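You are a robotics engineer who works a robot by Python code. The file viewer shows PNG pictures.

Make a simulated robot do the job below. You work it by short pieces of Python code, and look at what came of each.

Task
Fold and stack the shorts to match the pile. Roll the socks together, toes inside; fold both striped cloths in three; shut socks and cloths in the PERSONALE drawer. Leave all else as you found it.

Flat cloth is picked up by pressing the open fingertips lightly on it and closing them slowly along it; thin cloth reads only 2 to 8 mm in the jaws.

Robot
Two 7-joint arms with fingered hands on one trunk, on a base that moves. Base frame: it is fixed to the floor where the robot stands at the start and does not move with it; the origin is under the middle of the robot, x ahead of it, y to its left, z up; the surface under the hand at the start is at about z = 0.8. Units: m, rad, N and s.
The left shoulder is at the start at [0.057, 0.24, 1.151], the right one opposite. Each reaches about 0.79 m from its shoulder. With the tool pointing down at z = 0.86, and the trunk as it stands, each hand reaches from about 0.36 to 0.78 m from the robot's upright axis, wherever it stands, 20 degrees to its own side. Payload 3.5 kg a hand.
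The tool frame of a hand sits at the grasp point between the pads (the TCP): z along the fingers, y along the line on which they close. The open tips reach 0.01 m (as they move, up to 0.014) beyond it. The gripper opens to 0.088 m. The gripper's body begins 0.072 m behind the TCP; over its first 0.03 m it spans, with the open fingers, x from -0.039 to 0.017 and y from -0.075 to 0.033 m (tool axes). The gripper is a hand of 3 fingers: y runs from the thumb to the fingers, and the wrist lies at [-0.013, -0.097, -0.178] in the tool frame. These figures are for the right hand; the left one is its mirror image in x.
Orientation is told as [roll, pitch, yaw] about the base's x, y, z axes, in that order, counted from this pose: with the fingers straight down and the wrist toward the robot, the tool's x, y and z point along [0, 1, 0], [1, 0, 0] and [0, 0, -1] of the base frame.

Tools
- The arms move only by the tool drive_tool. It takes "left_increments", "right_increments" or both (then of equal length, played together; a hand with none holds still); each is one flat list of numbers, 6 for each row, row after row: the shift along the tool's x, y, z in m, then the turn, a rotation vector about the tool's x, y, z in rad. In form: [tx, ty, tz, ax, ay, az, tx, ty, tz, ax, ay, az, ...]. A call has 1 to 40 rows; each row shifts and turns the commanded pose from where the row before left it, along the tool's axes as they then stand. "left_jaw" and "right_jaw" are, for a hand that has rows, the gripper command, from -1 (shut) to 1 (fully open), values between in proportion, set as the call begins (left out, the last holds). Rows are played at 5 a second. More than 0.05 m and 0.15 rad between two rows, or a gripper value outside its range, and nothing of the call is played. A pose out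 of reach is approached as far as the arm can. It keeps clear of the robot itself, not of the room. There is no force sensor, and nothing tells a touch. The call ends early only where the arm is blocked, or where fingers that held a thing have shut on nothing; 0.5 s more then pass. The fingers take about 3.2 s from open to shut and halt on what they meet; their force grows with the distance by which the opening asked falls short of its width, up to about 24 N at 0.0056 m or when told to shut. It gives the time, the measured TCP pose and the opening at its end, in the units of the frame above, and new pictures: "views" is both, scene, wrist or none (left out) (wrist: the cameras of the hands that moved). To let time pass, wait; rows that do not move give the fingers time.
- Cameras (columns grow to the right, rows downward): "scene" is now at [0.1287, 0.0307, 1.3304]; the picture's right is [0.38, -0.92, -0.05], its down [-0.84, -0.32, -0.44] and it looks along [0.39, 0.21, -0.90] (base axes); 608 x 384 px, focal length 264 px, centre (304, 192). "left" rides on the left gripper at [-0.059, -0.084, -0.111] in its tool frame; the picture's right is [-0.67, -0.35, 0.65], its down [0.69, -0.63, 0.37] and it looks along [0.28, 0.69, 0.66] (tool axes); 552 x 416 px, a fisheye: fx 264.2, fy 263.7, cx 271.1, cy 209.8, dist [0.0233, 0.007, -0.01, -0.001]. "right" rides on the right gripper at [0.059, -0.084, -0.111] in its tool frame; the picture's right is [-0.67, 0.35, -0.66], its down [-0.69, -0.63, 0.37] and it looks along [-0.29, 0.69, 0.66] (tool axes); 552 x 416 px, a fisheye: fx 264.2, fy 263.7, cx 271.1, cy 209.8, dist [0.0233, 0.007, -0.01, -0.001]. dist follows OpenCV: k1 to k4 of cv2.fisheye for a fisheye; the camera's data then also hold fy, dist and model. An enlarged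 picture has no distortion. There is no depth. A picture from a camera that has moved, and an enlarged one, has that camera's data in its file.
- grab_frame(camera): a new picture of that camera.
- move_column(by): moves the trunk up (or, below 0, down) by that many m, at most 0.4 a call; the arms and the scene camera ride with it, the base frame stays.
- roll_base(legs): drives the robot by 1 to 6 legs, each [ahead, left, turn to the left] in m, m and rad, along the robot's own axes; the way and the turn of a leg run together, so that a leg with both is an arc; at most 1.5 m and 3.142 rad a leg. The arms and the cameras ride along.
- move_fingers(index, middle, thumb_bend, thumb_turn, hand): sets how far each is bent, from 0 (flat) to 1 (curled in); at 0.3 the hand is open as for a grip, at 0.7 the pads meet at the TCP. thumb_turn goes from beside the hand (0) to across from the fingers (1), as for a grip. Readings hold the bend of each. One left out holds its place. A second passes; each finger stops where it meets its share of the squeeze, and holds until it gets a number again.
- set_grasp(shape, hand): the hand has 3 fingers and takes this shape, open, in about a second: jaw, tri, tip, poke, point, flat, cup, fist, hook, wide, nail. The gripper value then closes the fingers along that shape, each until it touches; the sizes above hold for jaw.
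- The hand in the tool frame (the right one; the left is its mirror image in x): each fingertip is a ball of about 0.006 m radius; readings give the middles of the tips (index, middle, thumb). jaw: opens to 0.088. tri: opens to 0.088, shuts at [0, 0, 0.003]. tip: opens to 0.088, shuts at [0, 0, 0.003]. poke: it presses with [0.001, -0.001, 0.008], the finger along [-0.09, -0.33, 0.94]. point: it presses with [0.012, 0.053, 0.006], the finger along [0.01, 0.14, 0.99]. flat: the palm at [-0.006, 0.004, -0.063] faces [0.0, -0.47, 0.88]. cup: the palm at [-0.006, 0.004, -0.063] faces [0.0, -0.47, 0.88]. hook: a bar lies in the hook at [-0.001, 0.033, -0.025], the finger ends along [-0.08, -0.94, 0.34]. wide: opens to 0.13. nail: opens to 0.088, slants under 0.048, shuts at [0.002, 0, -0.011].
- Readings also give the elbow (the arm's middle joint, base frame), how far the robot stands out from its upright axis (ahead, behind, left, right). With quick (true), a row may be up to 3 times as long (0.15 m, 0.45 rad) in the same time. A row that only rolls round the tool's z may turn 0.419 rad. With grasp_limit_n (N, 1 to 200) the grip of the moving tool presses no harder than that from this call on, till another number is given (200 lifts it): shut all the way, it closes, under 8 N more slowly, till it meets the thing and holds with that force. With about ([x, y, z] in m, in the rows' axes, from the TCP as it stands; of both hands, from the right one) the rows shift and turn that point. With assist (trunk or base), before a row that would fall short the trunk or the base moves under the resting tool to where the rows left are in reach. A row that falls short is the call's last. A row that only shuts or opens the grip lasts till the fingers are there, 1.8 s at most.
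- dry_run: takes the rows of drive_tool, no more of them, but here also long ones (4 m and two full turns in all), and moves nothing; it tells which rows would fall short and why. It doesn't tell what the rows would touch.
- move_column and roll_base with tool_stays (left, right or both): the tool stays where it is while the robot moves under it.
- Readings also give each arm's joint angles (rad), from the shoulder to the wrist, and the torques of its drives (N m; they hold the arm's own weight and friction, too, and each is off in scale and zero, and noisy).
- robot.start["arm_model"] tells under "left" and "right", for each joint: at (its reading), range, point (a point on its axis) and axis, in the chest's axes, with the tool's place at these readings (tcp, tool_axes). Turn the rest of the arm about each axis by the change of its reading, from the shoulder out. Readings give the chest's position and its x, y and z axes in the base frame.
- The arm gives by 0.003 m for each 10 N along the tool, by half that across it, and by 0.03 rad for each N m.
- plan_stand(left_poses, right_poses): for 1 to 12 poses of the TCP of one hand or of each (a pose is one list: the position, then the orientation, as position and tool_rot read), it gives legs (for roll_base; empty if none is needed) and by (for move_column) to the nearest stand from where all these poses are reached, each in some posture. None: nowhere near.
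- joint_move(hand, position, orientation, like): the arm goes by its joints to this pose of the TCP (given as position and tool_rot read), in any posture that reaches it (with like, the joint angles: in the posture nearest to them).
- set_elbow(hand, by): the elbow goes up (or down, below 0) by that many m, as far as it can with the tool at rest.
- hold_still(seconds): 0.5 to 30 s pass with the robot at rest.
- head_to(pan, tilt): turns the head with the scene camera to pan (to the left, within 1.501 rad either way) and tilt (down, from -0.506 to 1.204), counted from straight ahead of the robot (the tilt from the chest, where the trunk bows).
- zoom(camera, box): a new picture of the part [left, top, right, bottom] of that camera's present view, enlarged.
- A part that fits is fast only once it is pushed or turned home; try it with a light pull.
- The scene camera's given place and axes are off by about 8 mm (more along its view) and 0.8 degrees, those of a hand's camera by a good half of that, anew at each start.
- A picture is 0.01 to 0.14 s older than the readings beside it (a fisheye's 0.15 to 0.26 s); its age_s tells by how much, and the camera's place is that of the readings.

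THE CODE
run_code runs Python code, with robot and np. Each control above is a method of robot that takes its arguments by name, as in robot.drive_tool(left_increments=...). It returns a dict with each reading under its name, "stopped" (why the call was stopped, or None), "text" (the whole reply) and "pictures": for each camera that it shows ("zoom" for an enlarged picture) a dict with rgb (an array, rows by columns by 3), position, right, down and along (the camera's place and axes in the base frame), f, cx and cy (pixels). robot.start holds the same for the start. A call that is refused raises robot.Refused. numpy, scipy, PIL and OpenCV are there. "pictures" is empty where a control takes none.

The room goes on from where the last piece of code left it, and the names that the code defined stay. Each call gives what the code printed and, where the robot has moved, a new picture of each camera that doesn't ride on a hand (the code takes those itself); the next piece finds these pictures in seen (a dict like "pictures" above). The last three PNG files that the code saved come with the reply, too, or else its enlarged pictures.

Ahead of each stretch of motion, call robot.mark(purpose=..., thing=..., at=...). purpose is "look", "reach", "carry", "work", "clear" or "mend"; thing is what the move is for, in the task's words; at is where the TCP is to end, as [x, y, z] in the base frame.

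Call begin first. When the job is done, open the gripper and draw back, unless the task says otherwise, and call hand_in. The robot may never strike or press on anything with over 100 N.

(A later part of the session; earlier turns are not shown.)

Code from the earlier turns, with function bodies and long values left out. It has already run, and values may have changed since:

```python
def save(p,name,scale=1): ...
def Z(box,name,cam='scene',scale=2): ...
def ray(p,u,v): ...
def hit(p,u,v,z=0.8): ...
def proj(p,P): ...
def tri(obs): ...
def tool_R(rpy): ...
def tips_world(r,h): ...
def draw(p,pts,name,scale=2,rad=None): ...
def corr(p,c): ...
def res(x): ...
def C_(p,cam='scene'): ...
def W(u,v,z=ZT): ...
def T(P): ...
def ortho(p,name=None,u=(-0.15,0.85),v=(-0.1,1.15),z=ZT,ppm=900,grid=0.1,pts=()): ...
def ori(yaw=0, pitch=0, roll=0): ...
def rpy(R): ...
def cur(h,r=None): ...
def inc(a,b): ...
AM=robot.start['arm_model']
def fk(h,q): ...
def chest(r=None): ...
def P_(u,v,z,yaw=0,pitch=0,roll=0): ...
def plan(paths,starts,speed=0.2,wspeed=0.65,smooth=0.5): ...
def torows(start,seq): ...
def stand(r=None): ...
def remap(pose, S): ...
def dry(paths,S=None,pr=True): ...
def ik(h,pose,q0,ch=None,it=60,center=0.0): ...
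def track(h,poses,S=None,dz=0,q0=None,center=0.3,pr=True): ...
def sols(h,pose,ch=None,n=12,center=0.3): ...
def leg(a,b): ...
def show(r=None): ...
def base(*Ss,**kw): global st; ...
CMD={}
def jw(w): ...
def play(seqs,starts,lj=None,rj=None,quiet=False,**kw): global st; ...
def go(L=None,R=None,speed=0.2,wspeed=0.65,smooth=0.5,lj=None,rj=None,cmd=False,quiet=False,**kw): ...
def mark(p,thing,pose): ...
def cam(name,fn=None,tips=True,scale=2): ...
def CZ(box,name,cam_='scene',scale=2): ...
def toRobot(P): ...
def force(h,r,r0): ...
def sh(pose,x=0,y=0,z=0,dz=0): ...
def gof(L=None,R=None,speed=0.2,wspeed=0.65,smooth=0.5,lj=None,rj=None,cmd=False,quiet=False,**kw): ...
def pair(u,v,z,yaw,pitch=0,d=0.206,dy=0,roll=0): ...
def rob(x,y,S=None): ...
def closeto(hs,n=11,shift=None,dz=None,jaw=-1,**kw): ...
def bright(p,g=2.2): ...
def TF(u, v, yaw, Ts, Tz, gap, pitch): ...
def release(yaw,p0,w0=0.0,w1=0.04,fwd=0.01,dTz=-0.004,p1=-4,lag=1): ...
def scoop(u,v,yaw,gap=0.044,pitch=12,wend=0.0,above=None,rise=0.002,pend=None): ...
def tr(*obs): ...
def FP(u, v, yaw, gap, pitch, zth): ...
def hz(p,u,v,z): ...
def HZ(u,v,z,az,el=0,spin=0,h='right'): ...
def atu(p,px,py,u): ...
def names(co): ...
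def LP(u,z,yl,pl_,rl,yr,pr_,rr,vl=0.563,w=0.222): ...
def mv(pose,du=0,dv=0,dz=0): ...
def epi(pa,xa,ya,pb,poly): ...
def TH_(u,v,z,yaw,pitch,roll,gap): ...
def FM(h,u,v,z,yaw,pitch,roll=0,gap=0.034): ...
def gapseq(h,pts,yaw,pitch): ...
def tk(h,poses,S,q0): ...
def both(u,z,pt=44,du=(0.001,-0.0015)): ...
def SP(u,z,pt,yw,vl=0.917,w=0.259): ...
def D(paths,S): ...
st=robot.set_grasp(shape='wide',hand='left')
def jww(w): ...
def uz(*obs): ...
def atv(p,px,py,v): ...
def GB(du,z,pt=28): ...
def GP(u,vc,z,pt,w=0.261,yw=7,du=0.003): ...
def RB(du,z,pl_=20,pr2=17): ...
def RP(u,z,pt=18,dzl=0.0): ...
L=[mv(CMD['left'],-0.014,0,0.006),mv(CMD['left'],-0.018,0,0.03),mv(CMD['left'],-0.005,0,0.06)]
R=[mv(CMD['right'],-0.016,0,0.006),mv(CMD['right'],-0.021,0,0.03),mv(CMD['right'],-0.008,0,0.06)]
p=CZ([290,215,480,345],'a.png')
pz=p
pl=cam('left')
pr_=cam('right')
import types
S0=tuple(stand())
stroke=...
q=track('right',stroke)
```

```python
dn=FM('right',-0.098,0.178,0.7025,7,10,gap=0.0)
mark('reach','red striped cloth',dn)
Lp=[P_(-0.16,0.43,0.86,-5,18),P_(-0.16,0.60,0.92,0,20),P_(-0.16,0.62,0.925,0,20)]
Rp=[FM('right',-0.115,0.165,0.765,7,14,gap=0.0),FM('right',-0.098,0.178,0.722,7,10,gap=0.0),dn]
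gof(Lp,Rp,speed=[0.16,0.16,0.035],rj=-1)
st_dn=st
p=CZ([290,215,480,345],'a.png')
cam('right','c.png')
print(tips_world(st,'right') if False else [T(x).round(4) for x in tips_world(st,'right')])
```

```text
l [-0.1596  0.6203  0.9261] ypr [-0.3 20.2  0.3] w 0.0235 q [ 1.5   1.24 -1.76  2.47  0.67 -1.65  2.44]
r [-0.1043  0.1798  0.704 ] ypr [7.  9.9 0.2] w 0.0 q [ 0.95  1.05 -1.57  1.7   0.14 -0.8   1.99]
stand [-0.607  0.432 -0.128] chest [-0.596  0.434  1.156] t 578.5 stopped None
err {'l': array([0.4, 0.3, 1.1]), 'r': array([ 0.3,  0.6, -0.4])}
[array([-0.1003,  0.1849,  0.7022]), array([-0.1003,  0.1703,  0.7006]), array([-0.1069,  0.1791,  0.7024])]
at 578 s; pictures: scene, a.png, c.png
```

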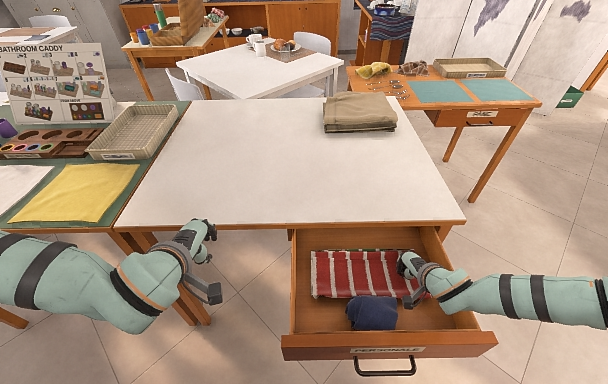

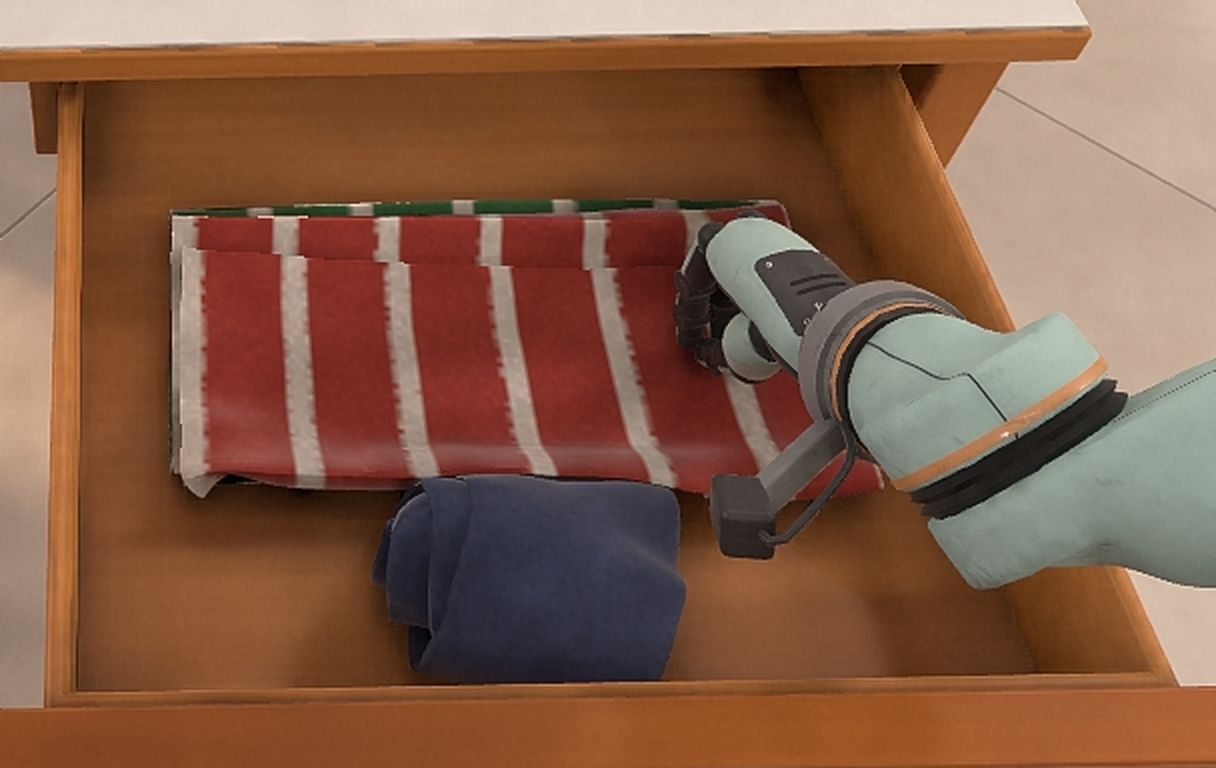

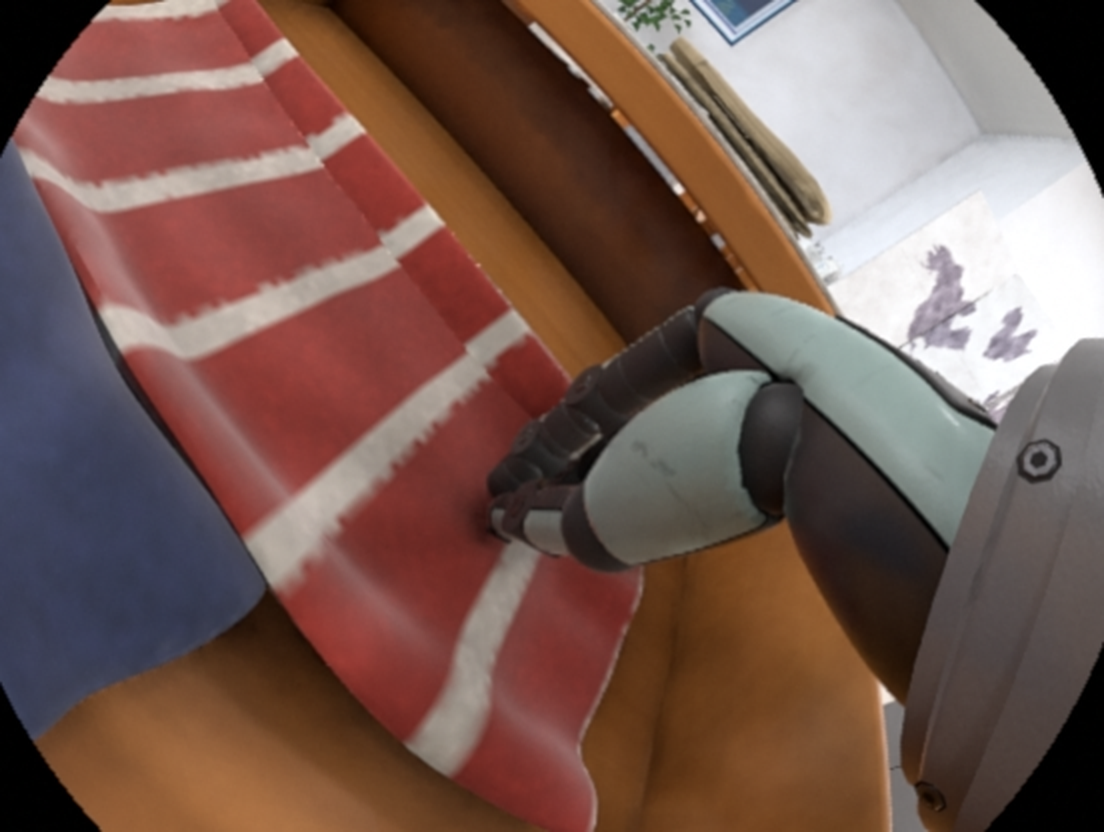

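```python
e=mv(CMD['right'],0.016,0,-0.0005)
mark('work','red striped cloth',e)
gof(None,[mv(CMD['right'],0.001,0,-0.0005),e],speed=0.025,cmd=True)
p=CZ([290,215,480,345],'a.png')
cam('right','c.png')
```

```text
l [-0.1596  0.6203  0.9261] ypr [-0.3 20.2  0.3] w 0.0235 q [ 1.5   1.24 -1.76  2.47  0.67 -1.65  2.44]
r [-0.0882  0.1797  0.7039] ypr [7.  9.9 0.2] w 0.0 q [ 0.97  1.02 -1.57  1.64  0.16 -0.75  1.96]
stand [-0.607  0.432 -0.128] chest [-0.596  0.434  1.156] t 579.9 stopped None
err {'r': array([ 0.5,  0.5, -0. ])}
at 580 s; pictures: scene, a.png, c.png
```

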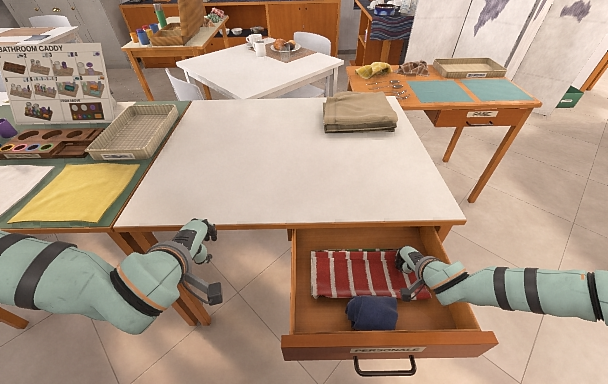

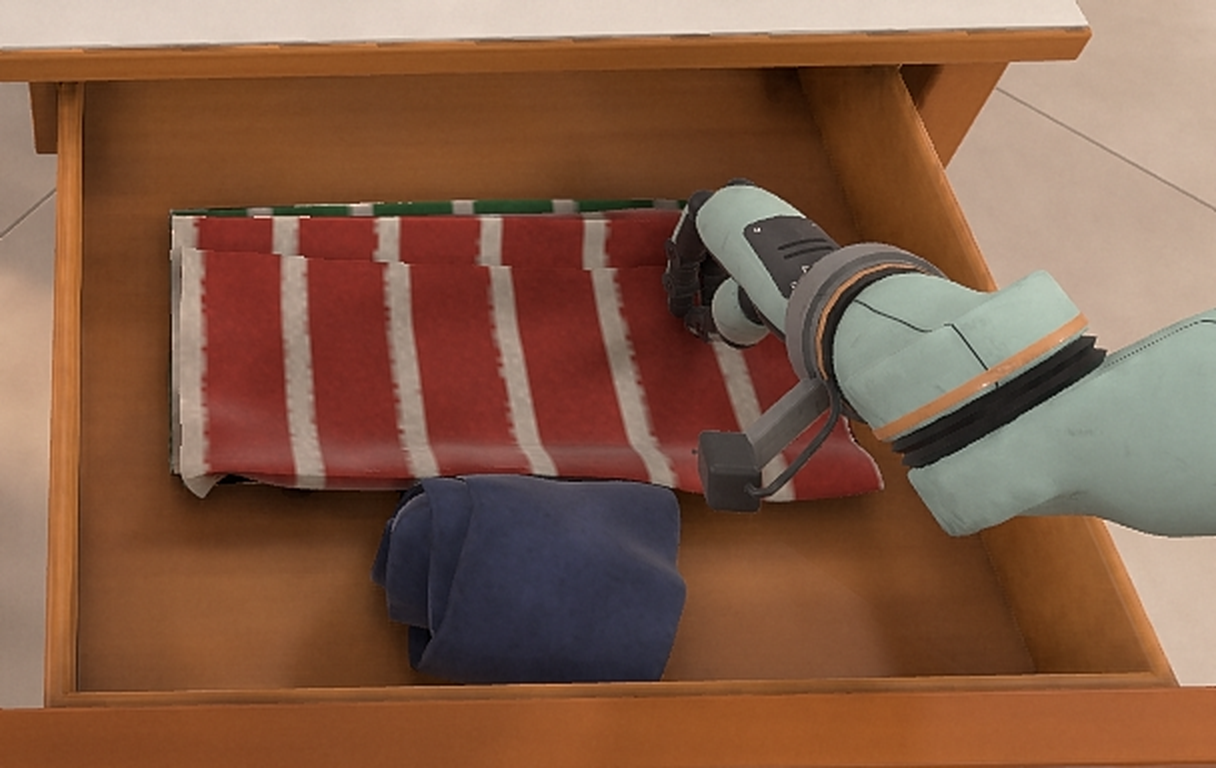

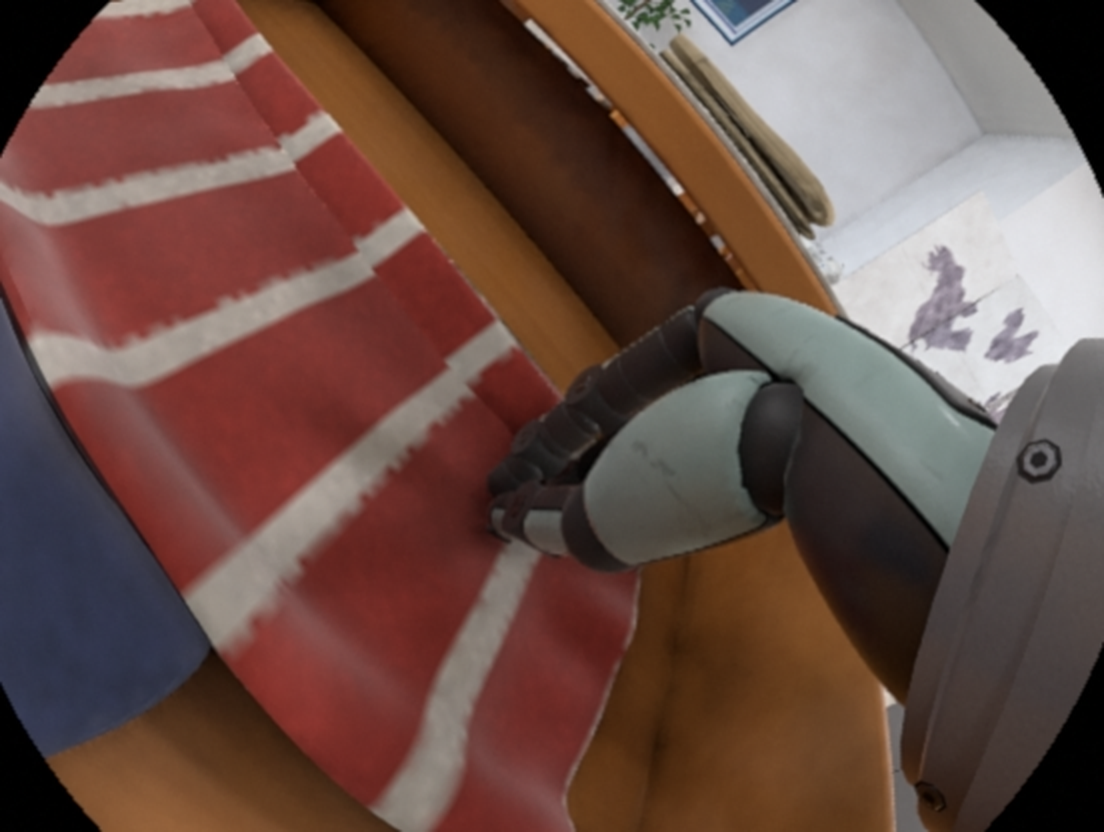

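```python
r0=st
gof(None,[mv(CMD['right'],0.0,0,-0.003),mv(CMD['right'],0.014,0,-0.003)],speed=[0.012,0.025],smooth=0.2,cmd=True)
print(force('right',st,r0).round(1),[T(x).round(4) for x in tips_world(st,'right')])
p=CZ([290,215,480,345],'a.png')
cam('right','c.png')
```

```text
l [-0.1596  0.6204  0.9261] ypr [-0.3 20.2  0.3] w 0.0235 q [ 1.5   1.24 -1.76  2.47  0.67 -1.65  2.44]
r [-0.0745  0.1798  0.7007] ypr [7.  9.9 0.2] w 0.0 q [ 0.99  0.99 -1.57  1.57  0.17 -0.71  1.93]
stand [-0.607  0.432 -0.128] chest [-0.596  0.434  1.156] t 581.4 stopped None
err {'r': array([ 0.1,  0.6, -0.2])}
[ 0.2  0.4 -1.6] [array([-0.0715,  0.1868,  0.6982]), array([-0.0731,  0.1712,  0.6972]), array([-0.0758,  0.1794,  0.6989])]
at 582 s; pictures: scene, a.png, c.png
```

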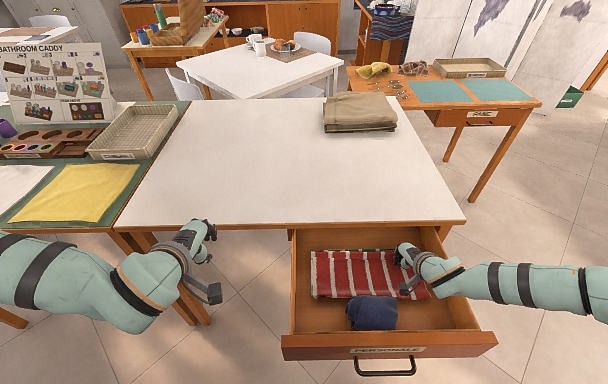

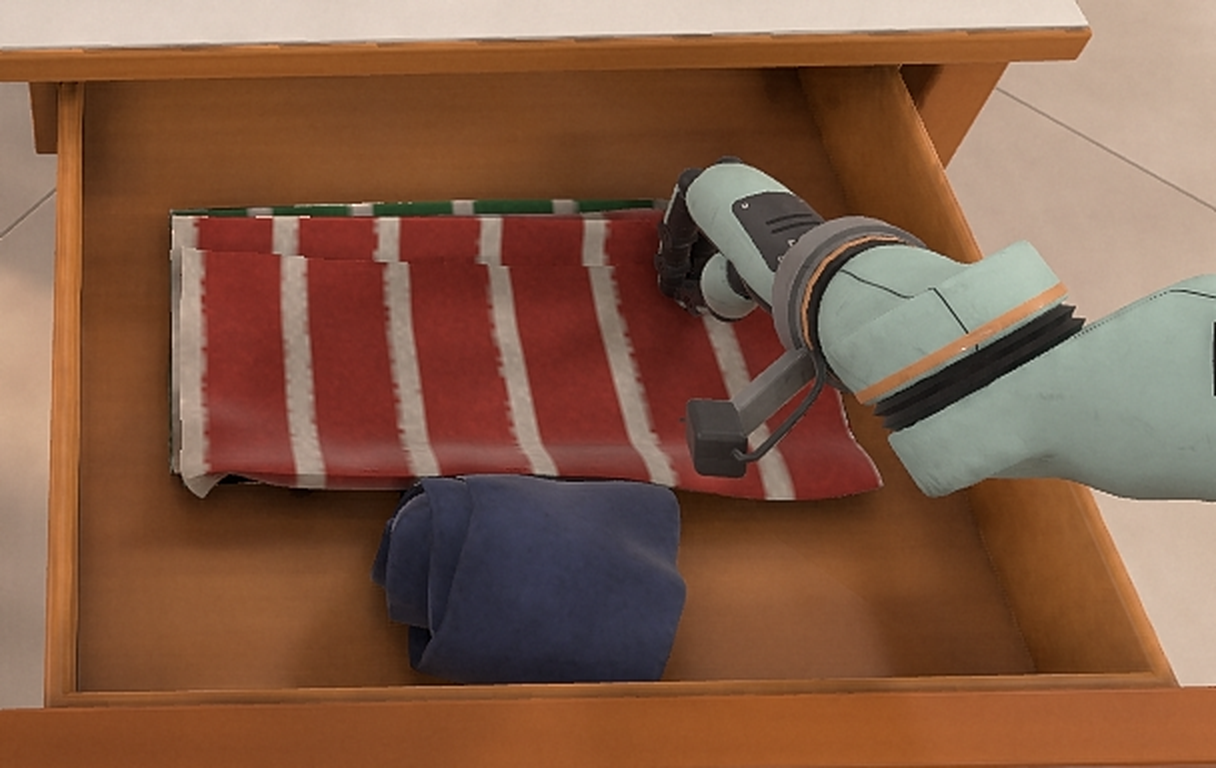

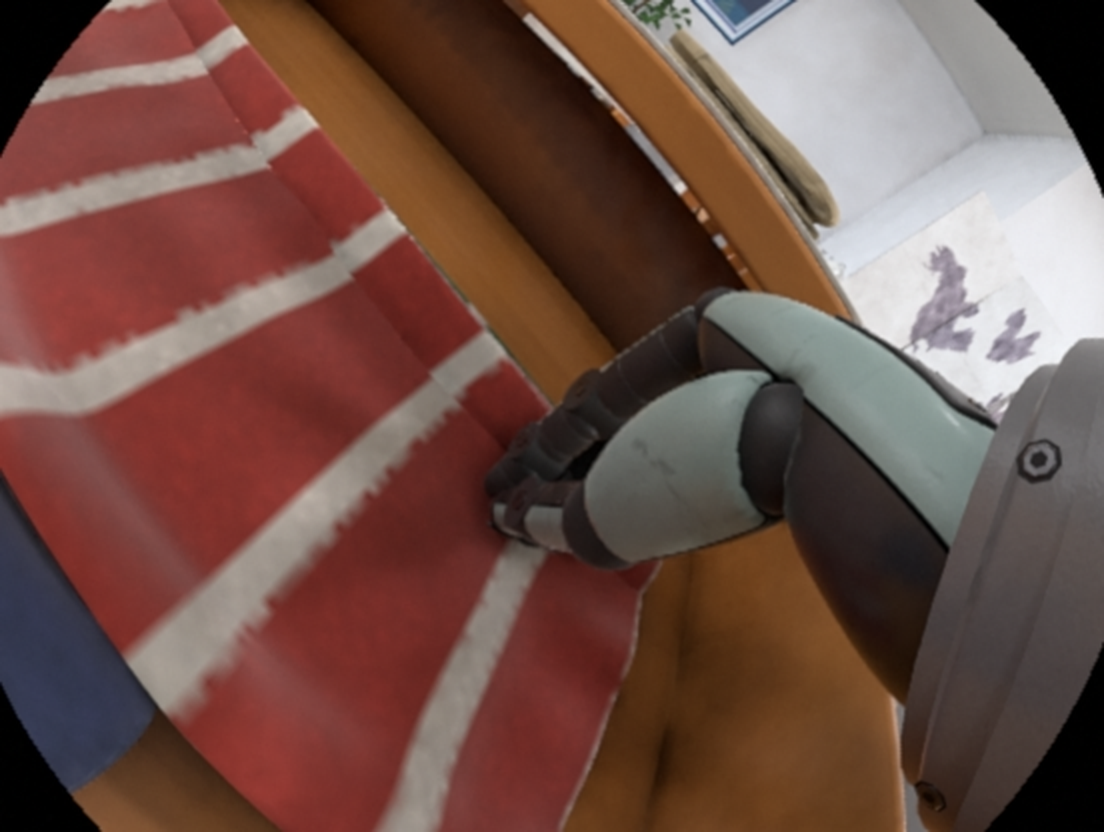

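```python
gof(None,[mv(CMD['right'],0.0,0,-0.0025),mv(CMD['right'],0.013,0,-0.0025)],speed=[0.012,0.02],smooth=0.2,cmd=True)
print(force('right',st,r0).round(1),[T(x).round(4) for x in tips_world(st,'right')])
p=CZ([290,215,480,345],'a.png')
cam('right','c.png')
```

```text
l [-0.1597  0.6205  0.9261] ypr [-0.3 20.2  0.3] w 0.0235 q [ 1.49  1.24 -1.76  2.47  0.67 -1.65  2.44]
r [-0.0616  0.1801  0.6985] ypr [7.  9.9 0.1] w 0.0 q [ 1.02  0.96 -1.6   1.51  0.18 -0.67  1.93]
stand [-0.607  0.432 -0.128] chest [-0.597  0.434  1.157] t 586.0 stopped None
err {'r': array([0. , 0.9, 0.1])}
[-3.9 -0.3  3.5] [array([-0.0585,  0.1871,  0.6959]), array([-0.061 ,  0.1713,  0.695 ]), array([-0.0629,  0.1797,  0.6967])]
at 586 s; pictures: scene, a.png, c.png
```

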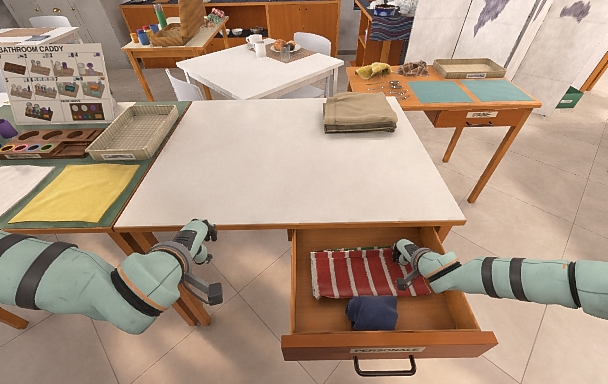

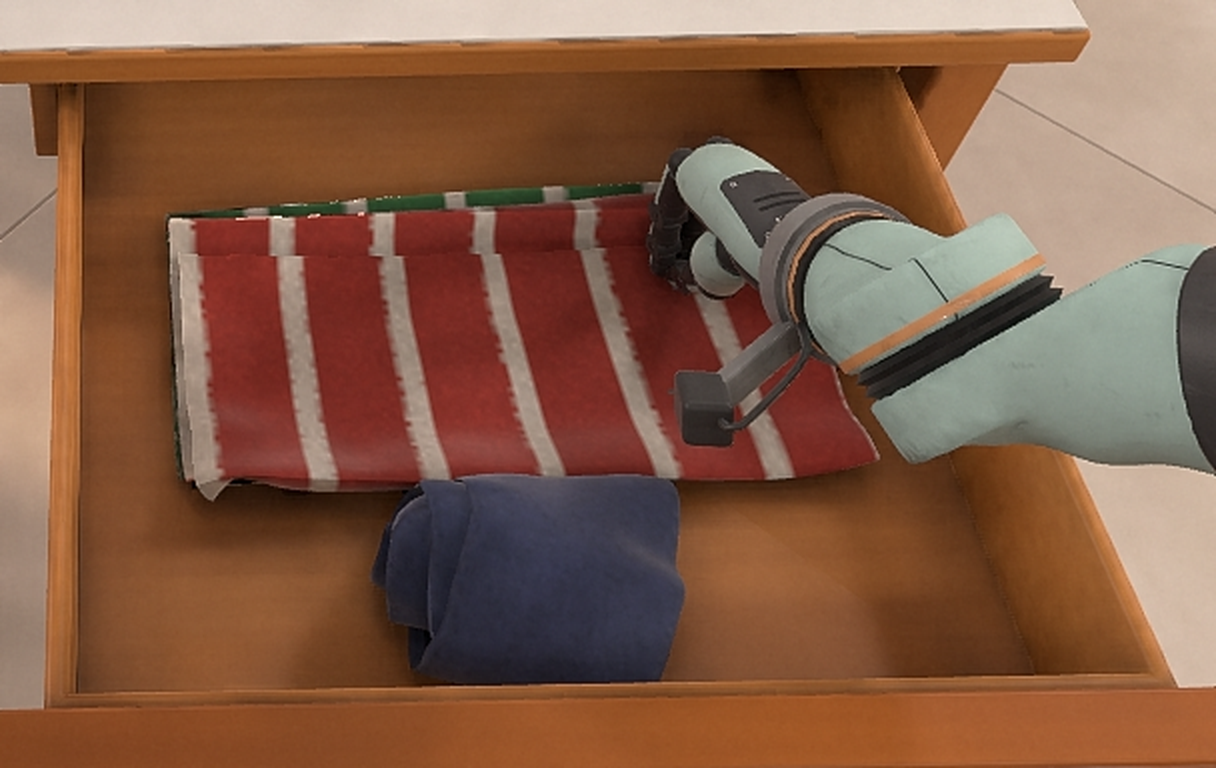

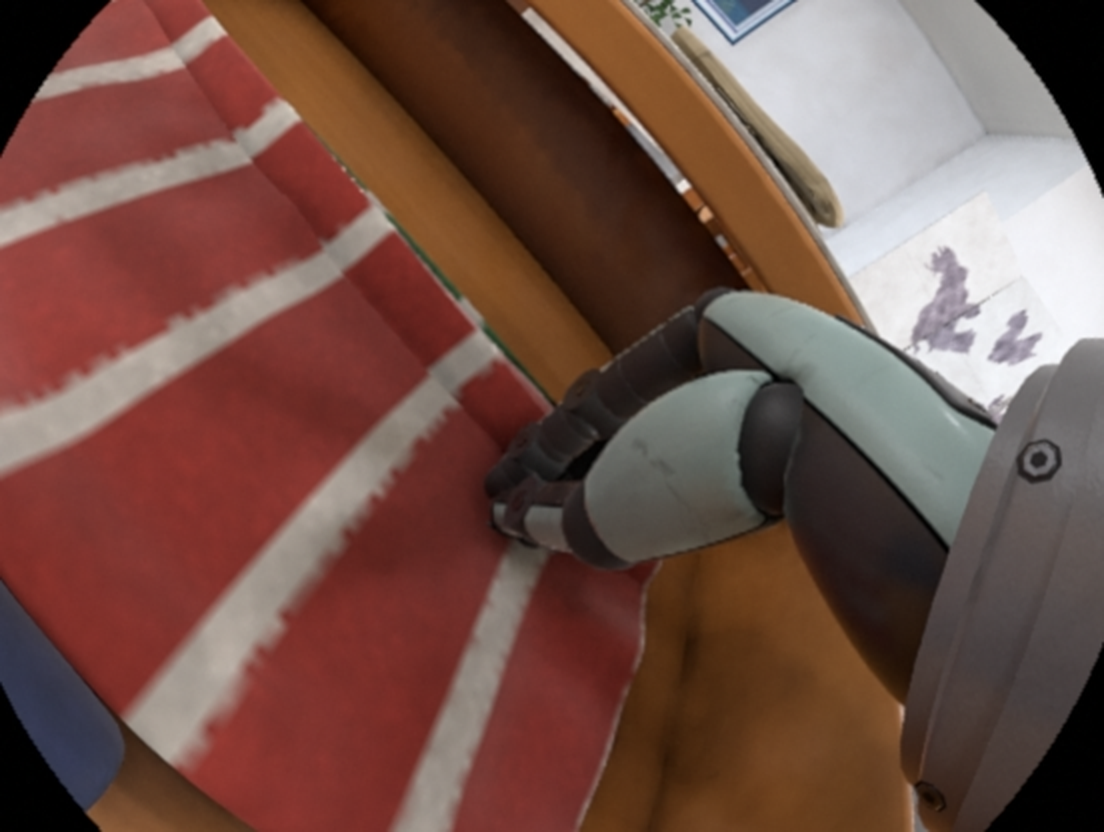

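```python
e=P_(-0.15,0.13,0.795,12,18)
mark('clear','red striped cloth',e)
gof(None,[mv(CMD['right'],-0.001,0,0.02),P_(-0.10,0.16,0.77,9,14),e],speed=[0.06,0.14,0.14],cmd=True)
p=CZ([290,215,480,345],'a.png')
cam('right','c.png')
```

```text
l [-0.1595  0.6201  0.9261] ypr [-0.3 20.2  0.3] w 0.0235 q [ 1.49  1.24 -1.76  2.47  0.67 -1.65  2.44]
r [-0.1496  0.1299  0.7943] ypr [12.  18.1  0.2] w 0.0 q [ 0.83  1.42 -1.46  2.05 -0.14 -0.73  2.08]
stand [-0.607  0.432 -0.128] chest [-0.597  0.434  1.157] t 588.1 stopped None
err {'r': array([ 0.4, -0.1, -0.7])}
at 588 s; pictures: scene, a.png, c.png
```

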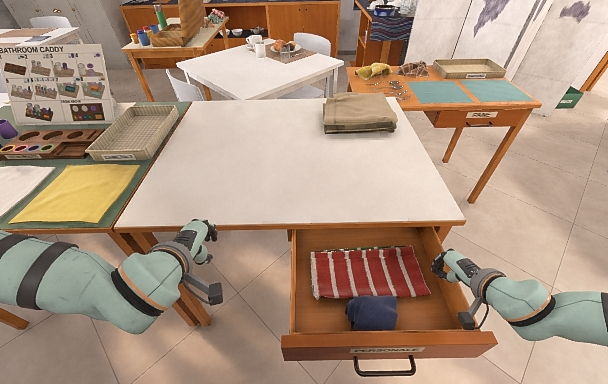

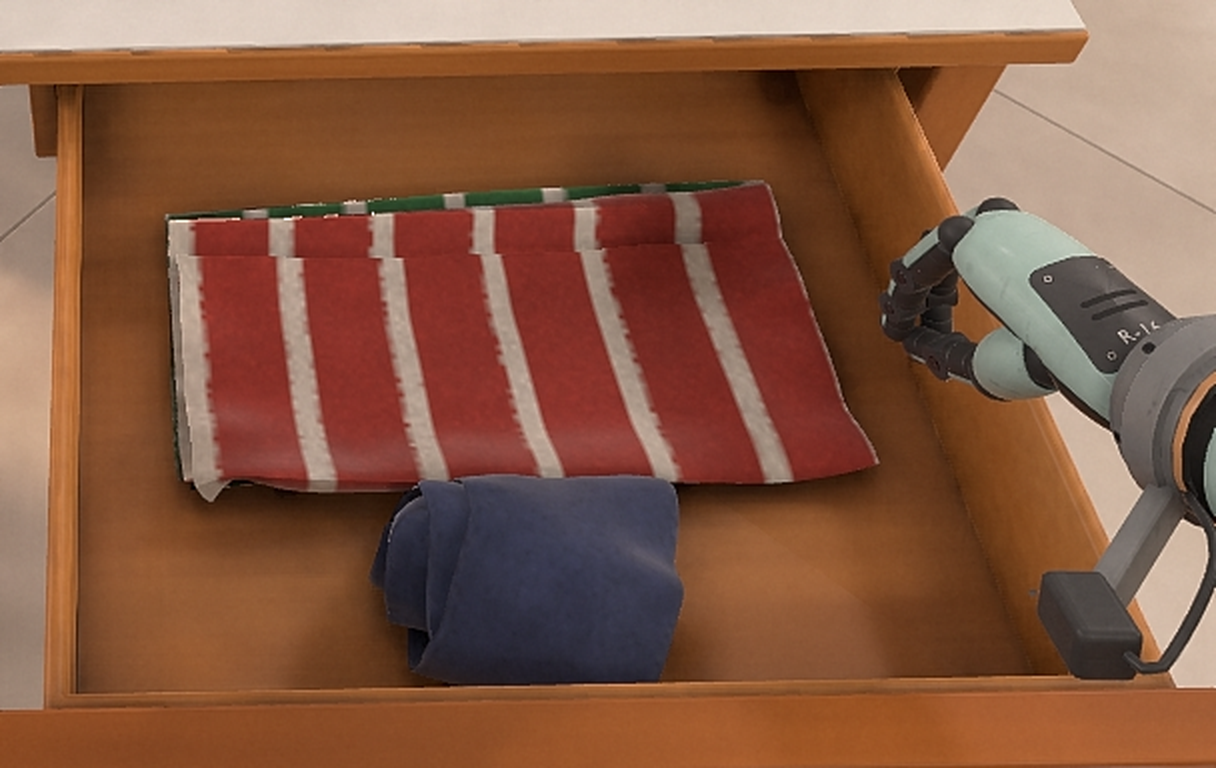

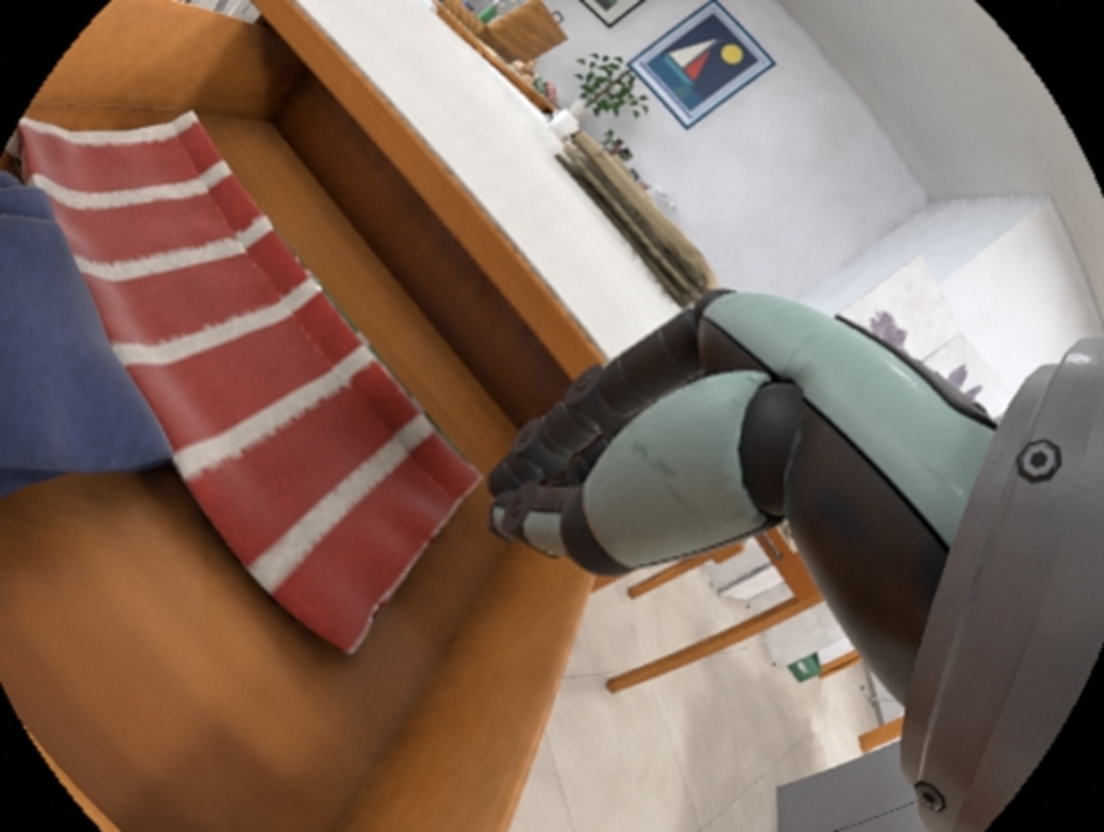

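```python
ap=[P_(-0.25,0.115,0.802,20,22),P_(-0.328,0.115,0.797,22,28),P_(-0.326,0.15,0.748,20,35),P_(-0.312,0.155,0.745,20,36)]
push=[P_(-0.20,0.16,0.743,15,45),P_(-0.022,0.165,0.74,8,55)]
print(D({'right':ap+push},tuple(stand())))
mark('reach','PERSONALE drawer',ap[-1])
gof(None,ap,speed=[0.15,0.15,0.12,0.05],smooth=0.4)
p=CZ([340,260,560,384],'a.png')
cam('right','c.png')
```

```text
ok
l [-0.1596  0.6199  0.9262] ypr [-0.3 20.2  0.3] w 0.0235 q [ 1.49  1.24 -1.76  2.46  0.67 -1.64  2.44]
r [-0.3125  0.1549  0.7451] ypr [20.3 35.9 -0.4] w 0.0 q [ 0.26  1.35 -1.48  2.08 -1.11 -1.17  2.66]
stand [-0.607  0.432 -0.128] chest [-0.598  0.434  1.157] t 591.3 stopped None
err {'r': array([-0.5, -0.1,  0.1])}
at 591 s; pictures: scene, a.png, c.png
```

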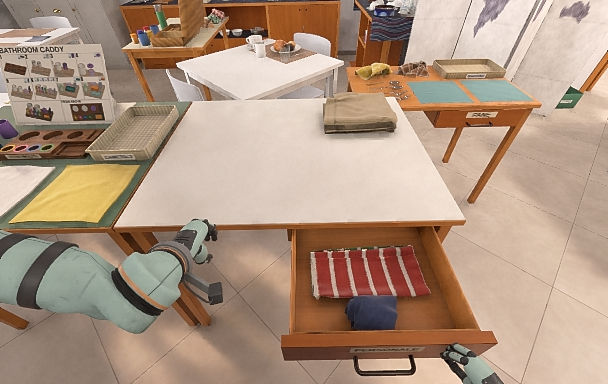

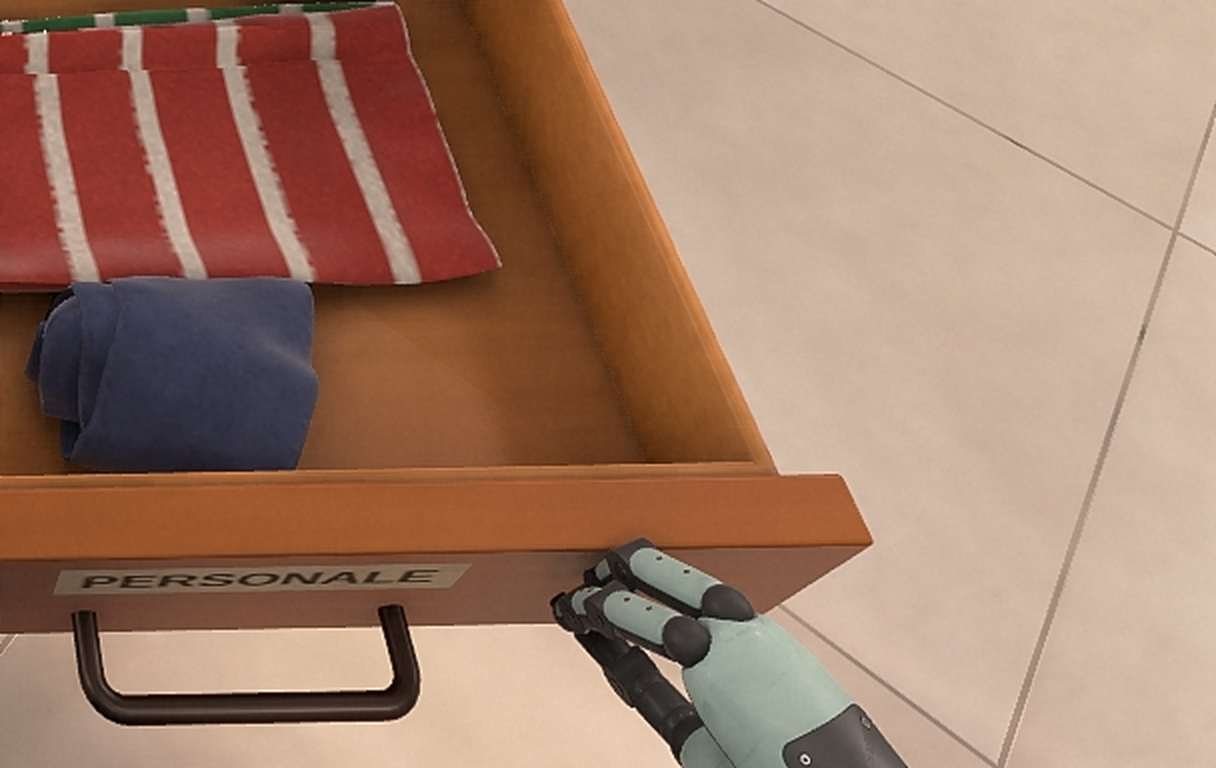

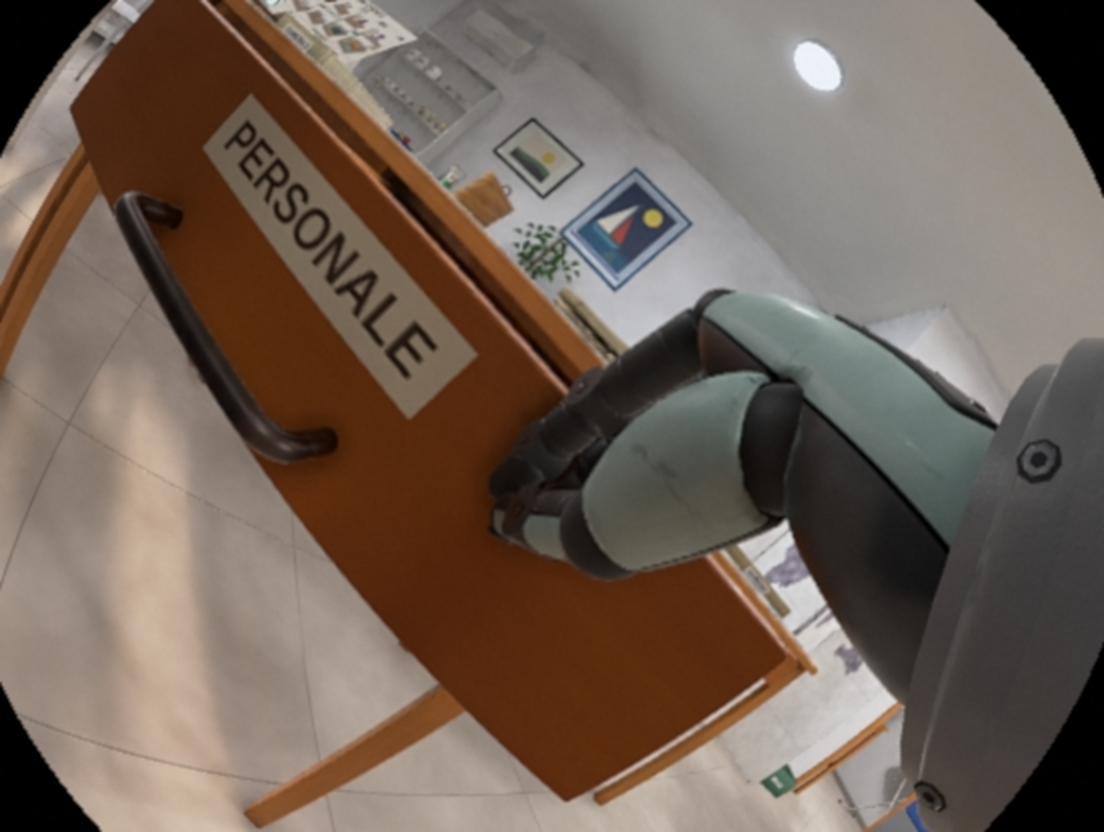

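```python
mark('work','PERSONALE drawer',P_(-0.012,0.165,0.74,8,55))
r0=st
gof(None,[P_(-0.295,0.156,0.745,19.5,37.5),P_(-0.16,0.161,0.742,13,48)],speed=[0.035,0.08],smooth=0.6)
print(force('right',st,r0).round(1))
p=CZ([275,205,495,345],'a.png')
cam('right','c.png')
```

```text
l [-0.1597  0.62    0.9262] ypr [-0.3 20.2  0.3] w 0.0235 q [ 1.49  1.24 -1.76  2.46  0.67 -1.65  2.44]
r [-0.1598  0.1611  0.7424] ypr [12.6 48.1  0.6] w 0.0 q [ 0.45  1.09 -1.33  1.73 -1.06 -1.14  2.77]
stand [-0.607  0.432 -0.128] chest [-0.598  0.434  1.157] t 594.3 stopped None
err {'r': array([0.2, 0.1, 0.4])}
[-8.5 -2.7  2. ]
at 594 s; pictures: scene, a.png, c.png
```

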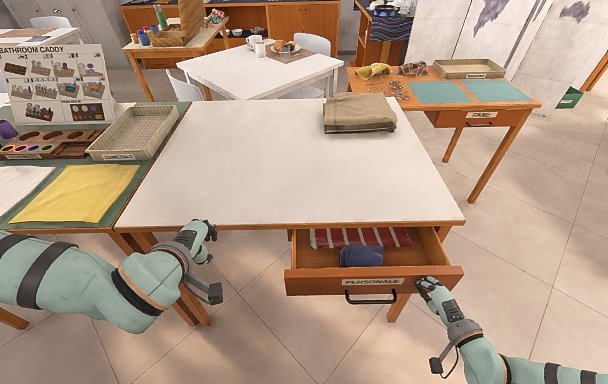

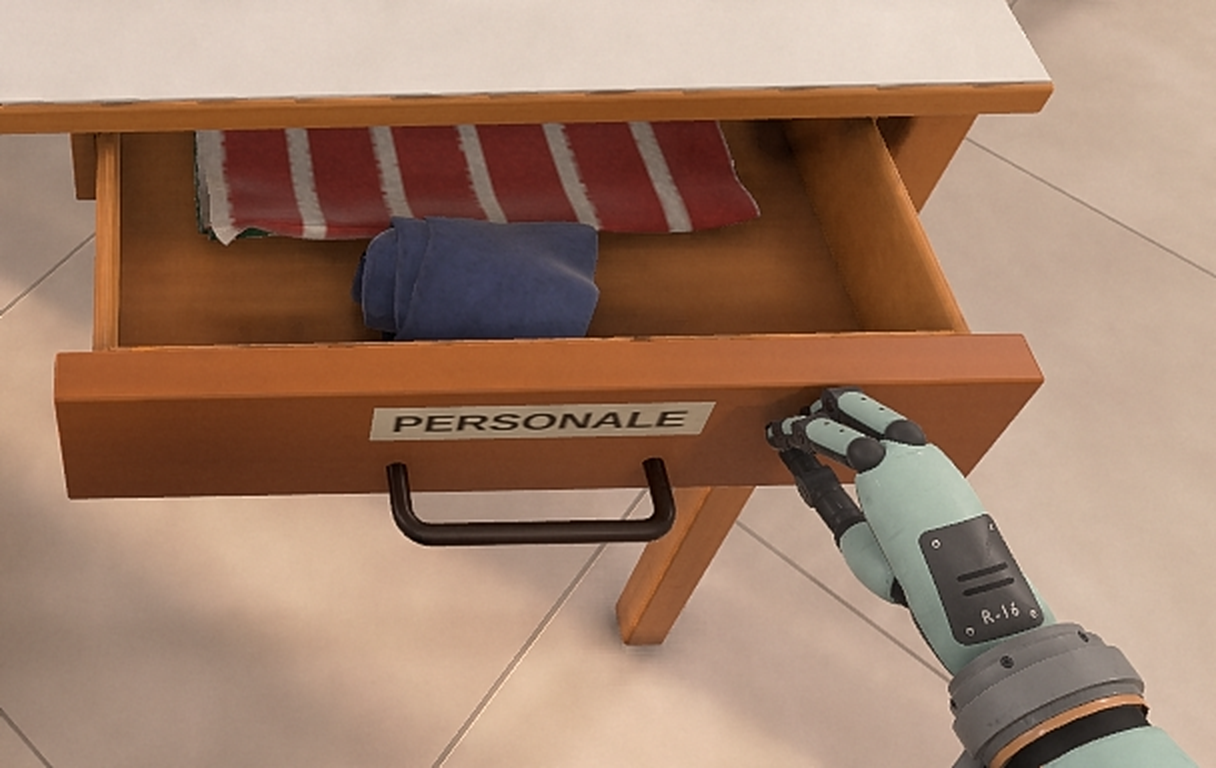

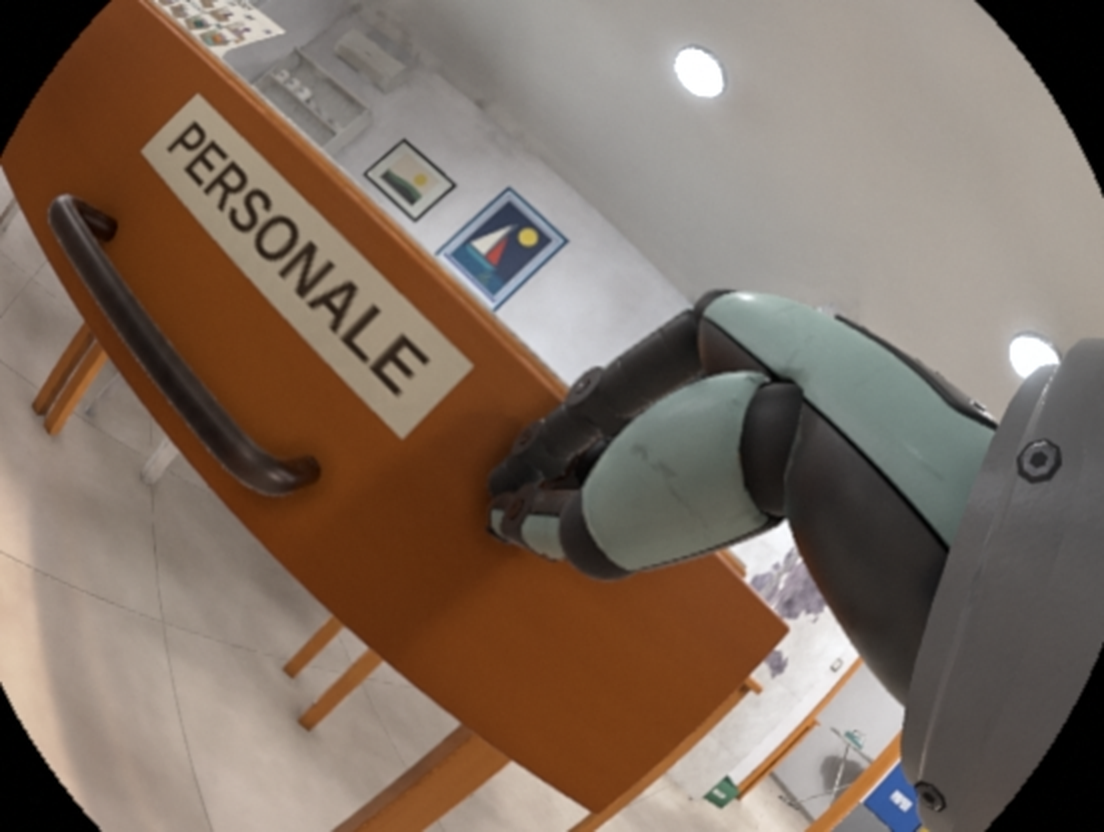

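```python
print('plate top front',[hz(p,*q,0.772) for q in [(55,401),(1043,379)]],'table edge',[hz(p,*q,0.80) for q in [(100,102),(1052,82)]])
gof(None,[P_(-0.045,0.165,0.74,8.5,54),P_(-0.019,0.165,0.74,8,55)],speed=[0.08,0.035],smooth=0.6,cmd=True)
r1=st
print(force('right',st,r0).round(1))
p=CZ([275,195,495,305],'a.png')
cam('right','c.png');cam('left','b.png')
```

```text
plate top front [array([-0.146,  0.486,  0.772]), array([-0.143,  0.056,  0.772])] table edge [array([-0.002,  0.469,  0.8  ]), array([-0.001, -0.001,  0.8  ])]
l [-0.1597  0.6206  0.9262] ypr [-0.3 20.2  0.3] w 0.0235 q [ 1.49  1.24 -1.77  2.47  0.67 -1.65  2.44]
r [-0.0188  0.1652  0.7403] ypr [ 7.4 55.   0.4] w 0.0 q [ 0.66  0.79 -1.27  1.2  -1.12 -1.04  2.92]
stand [-0.607  0.432 -0.128] chest [-0.597  0.435  1.158] t 597.4 stopped None
err {'r': array([0.2, 0.2, 0.3])}
[-22.   -3.    6.3]
at 598 s; pictures: scene, a.png, c.png, b.png
```

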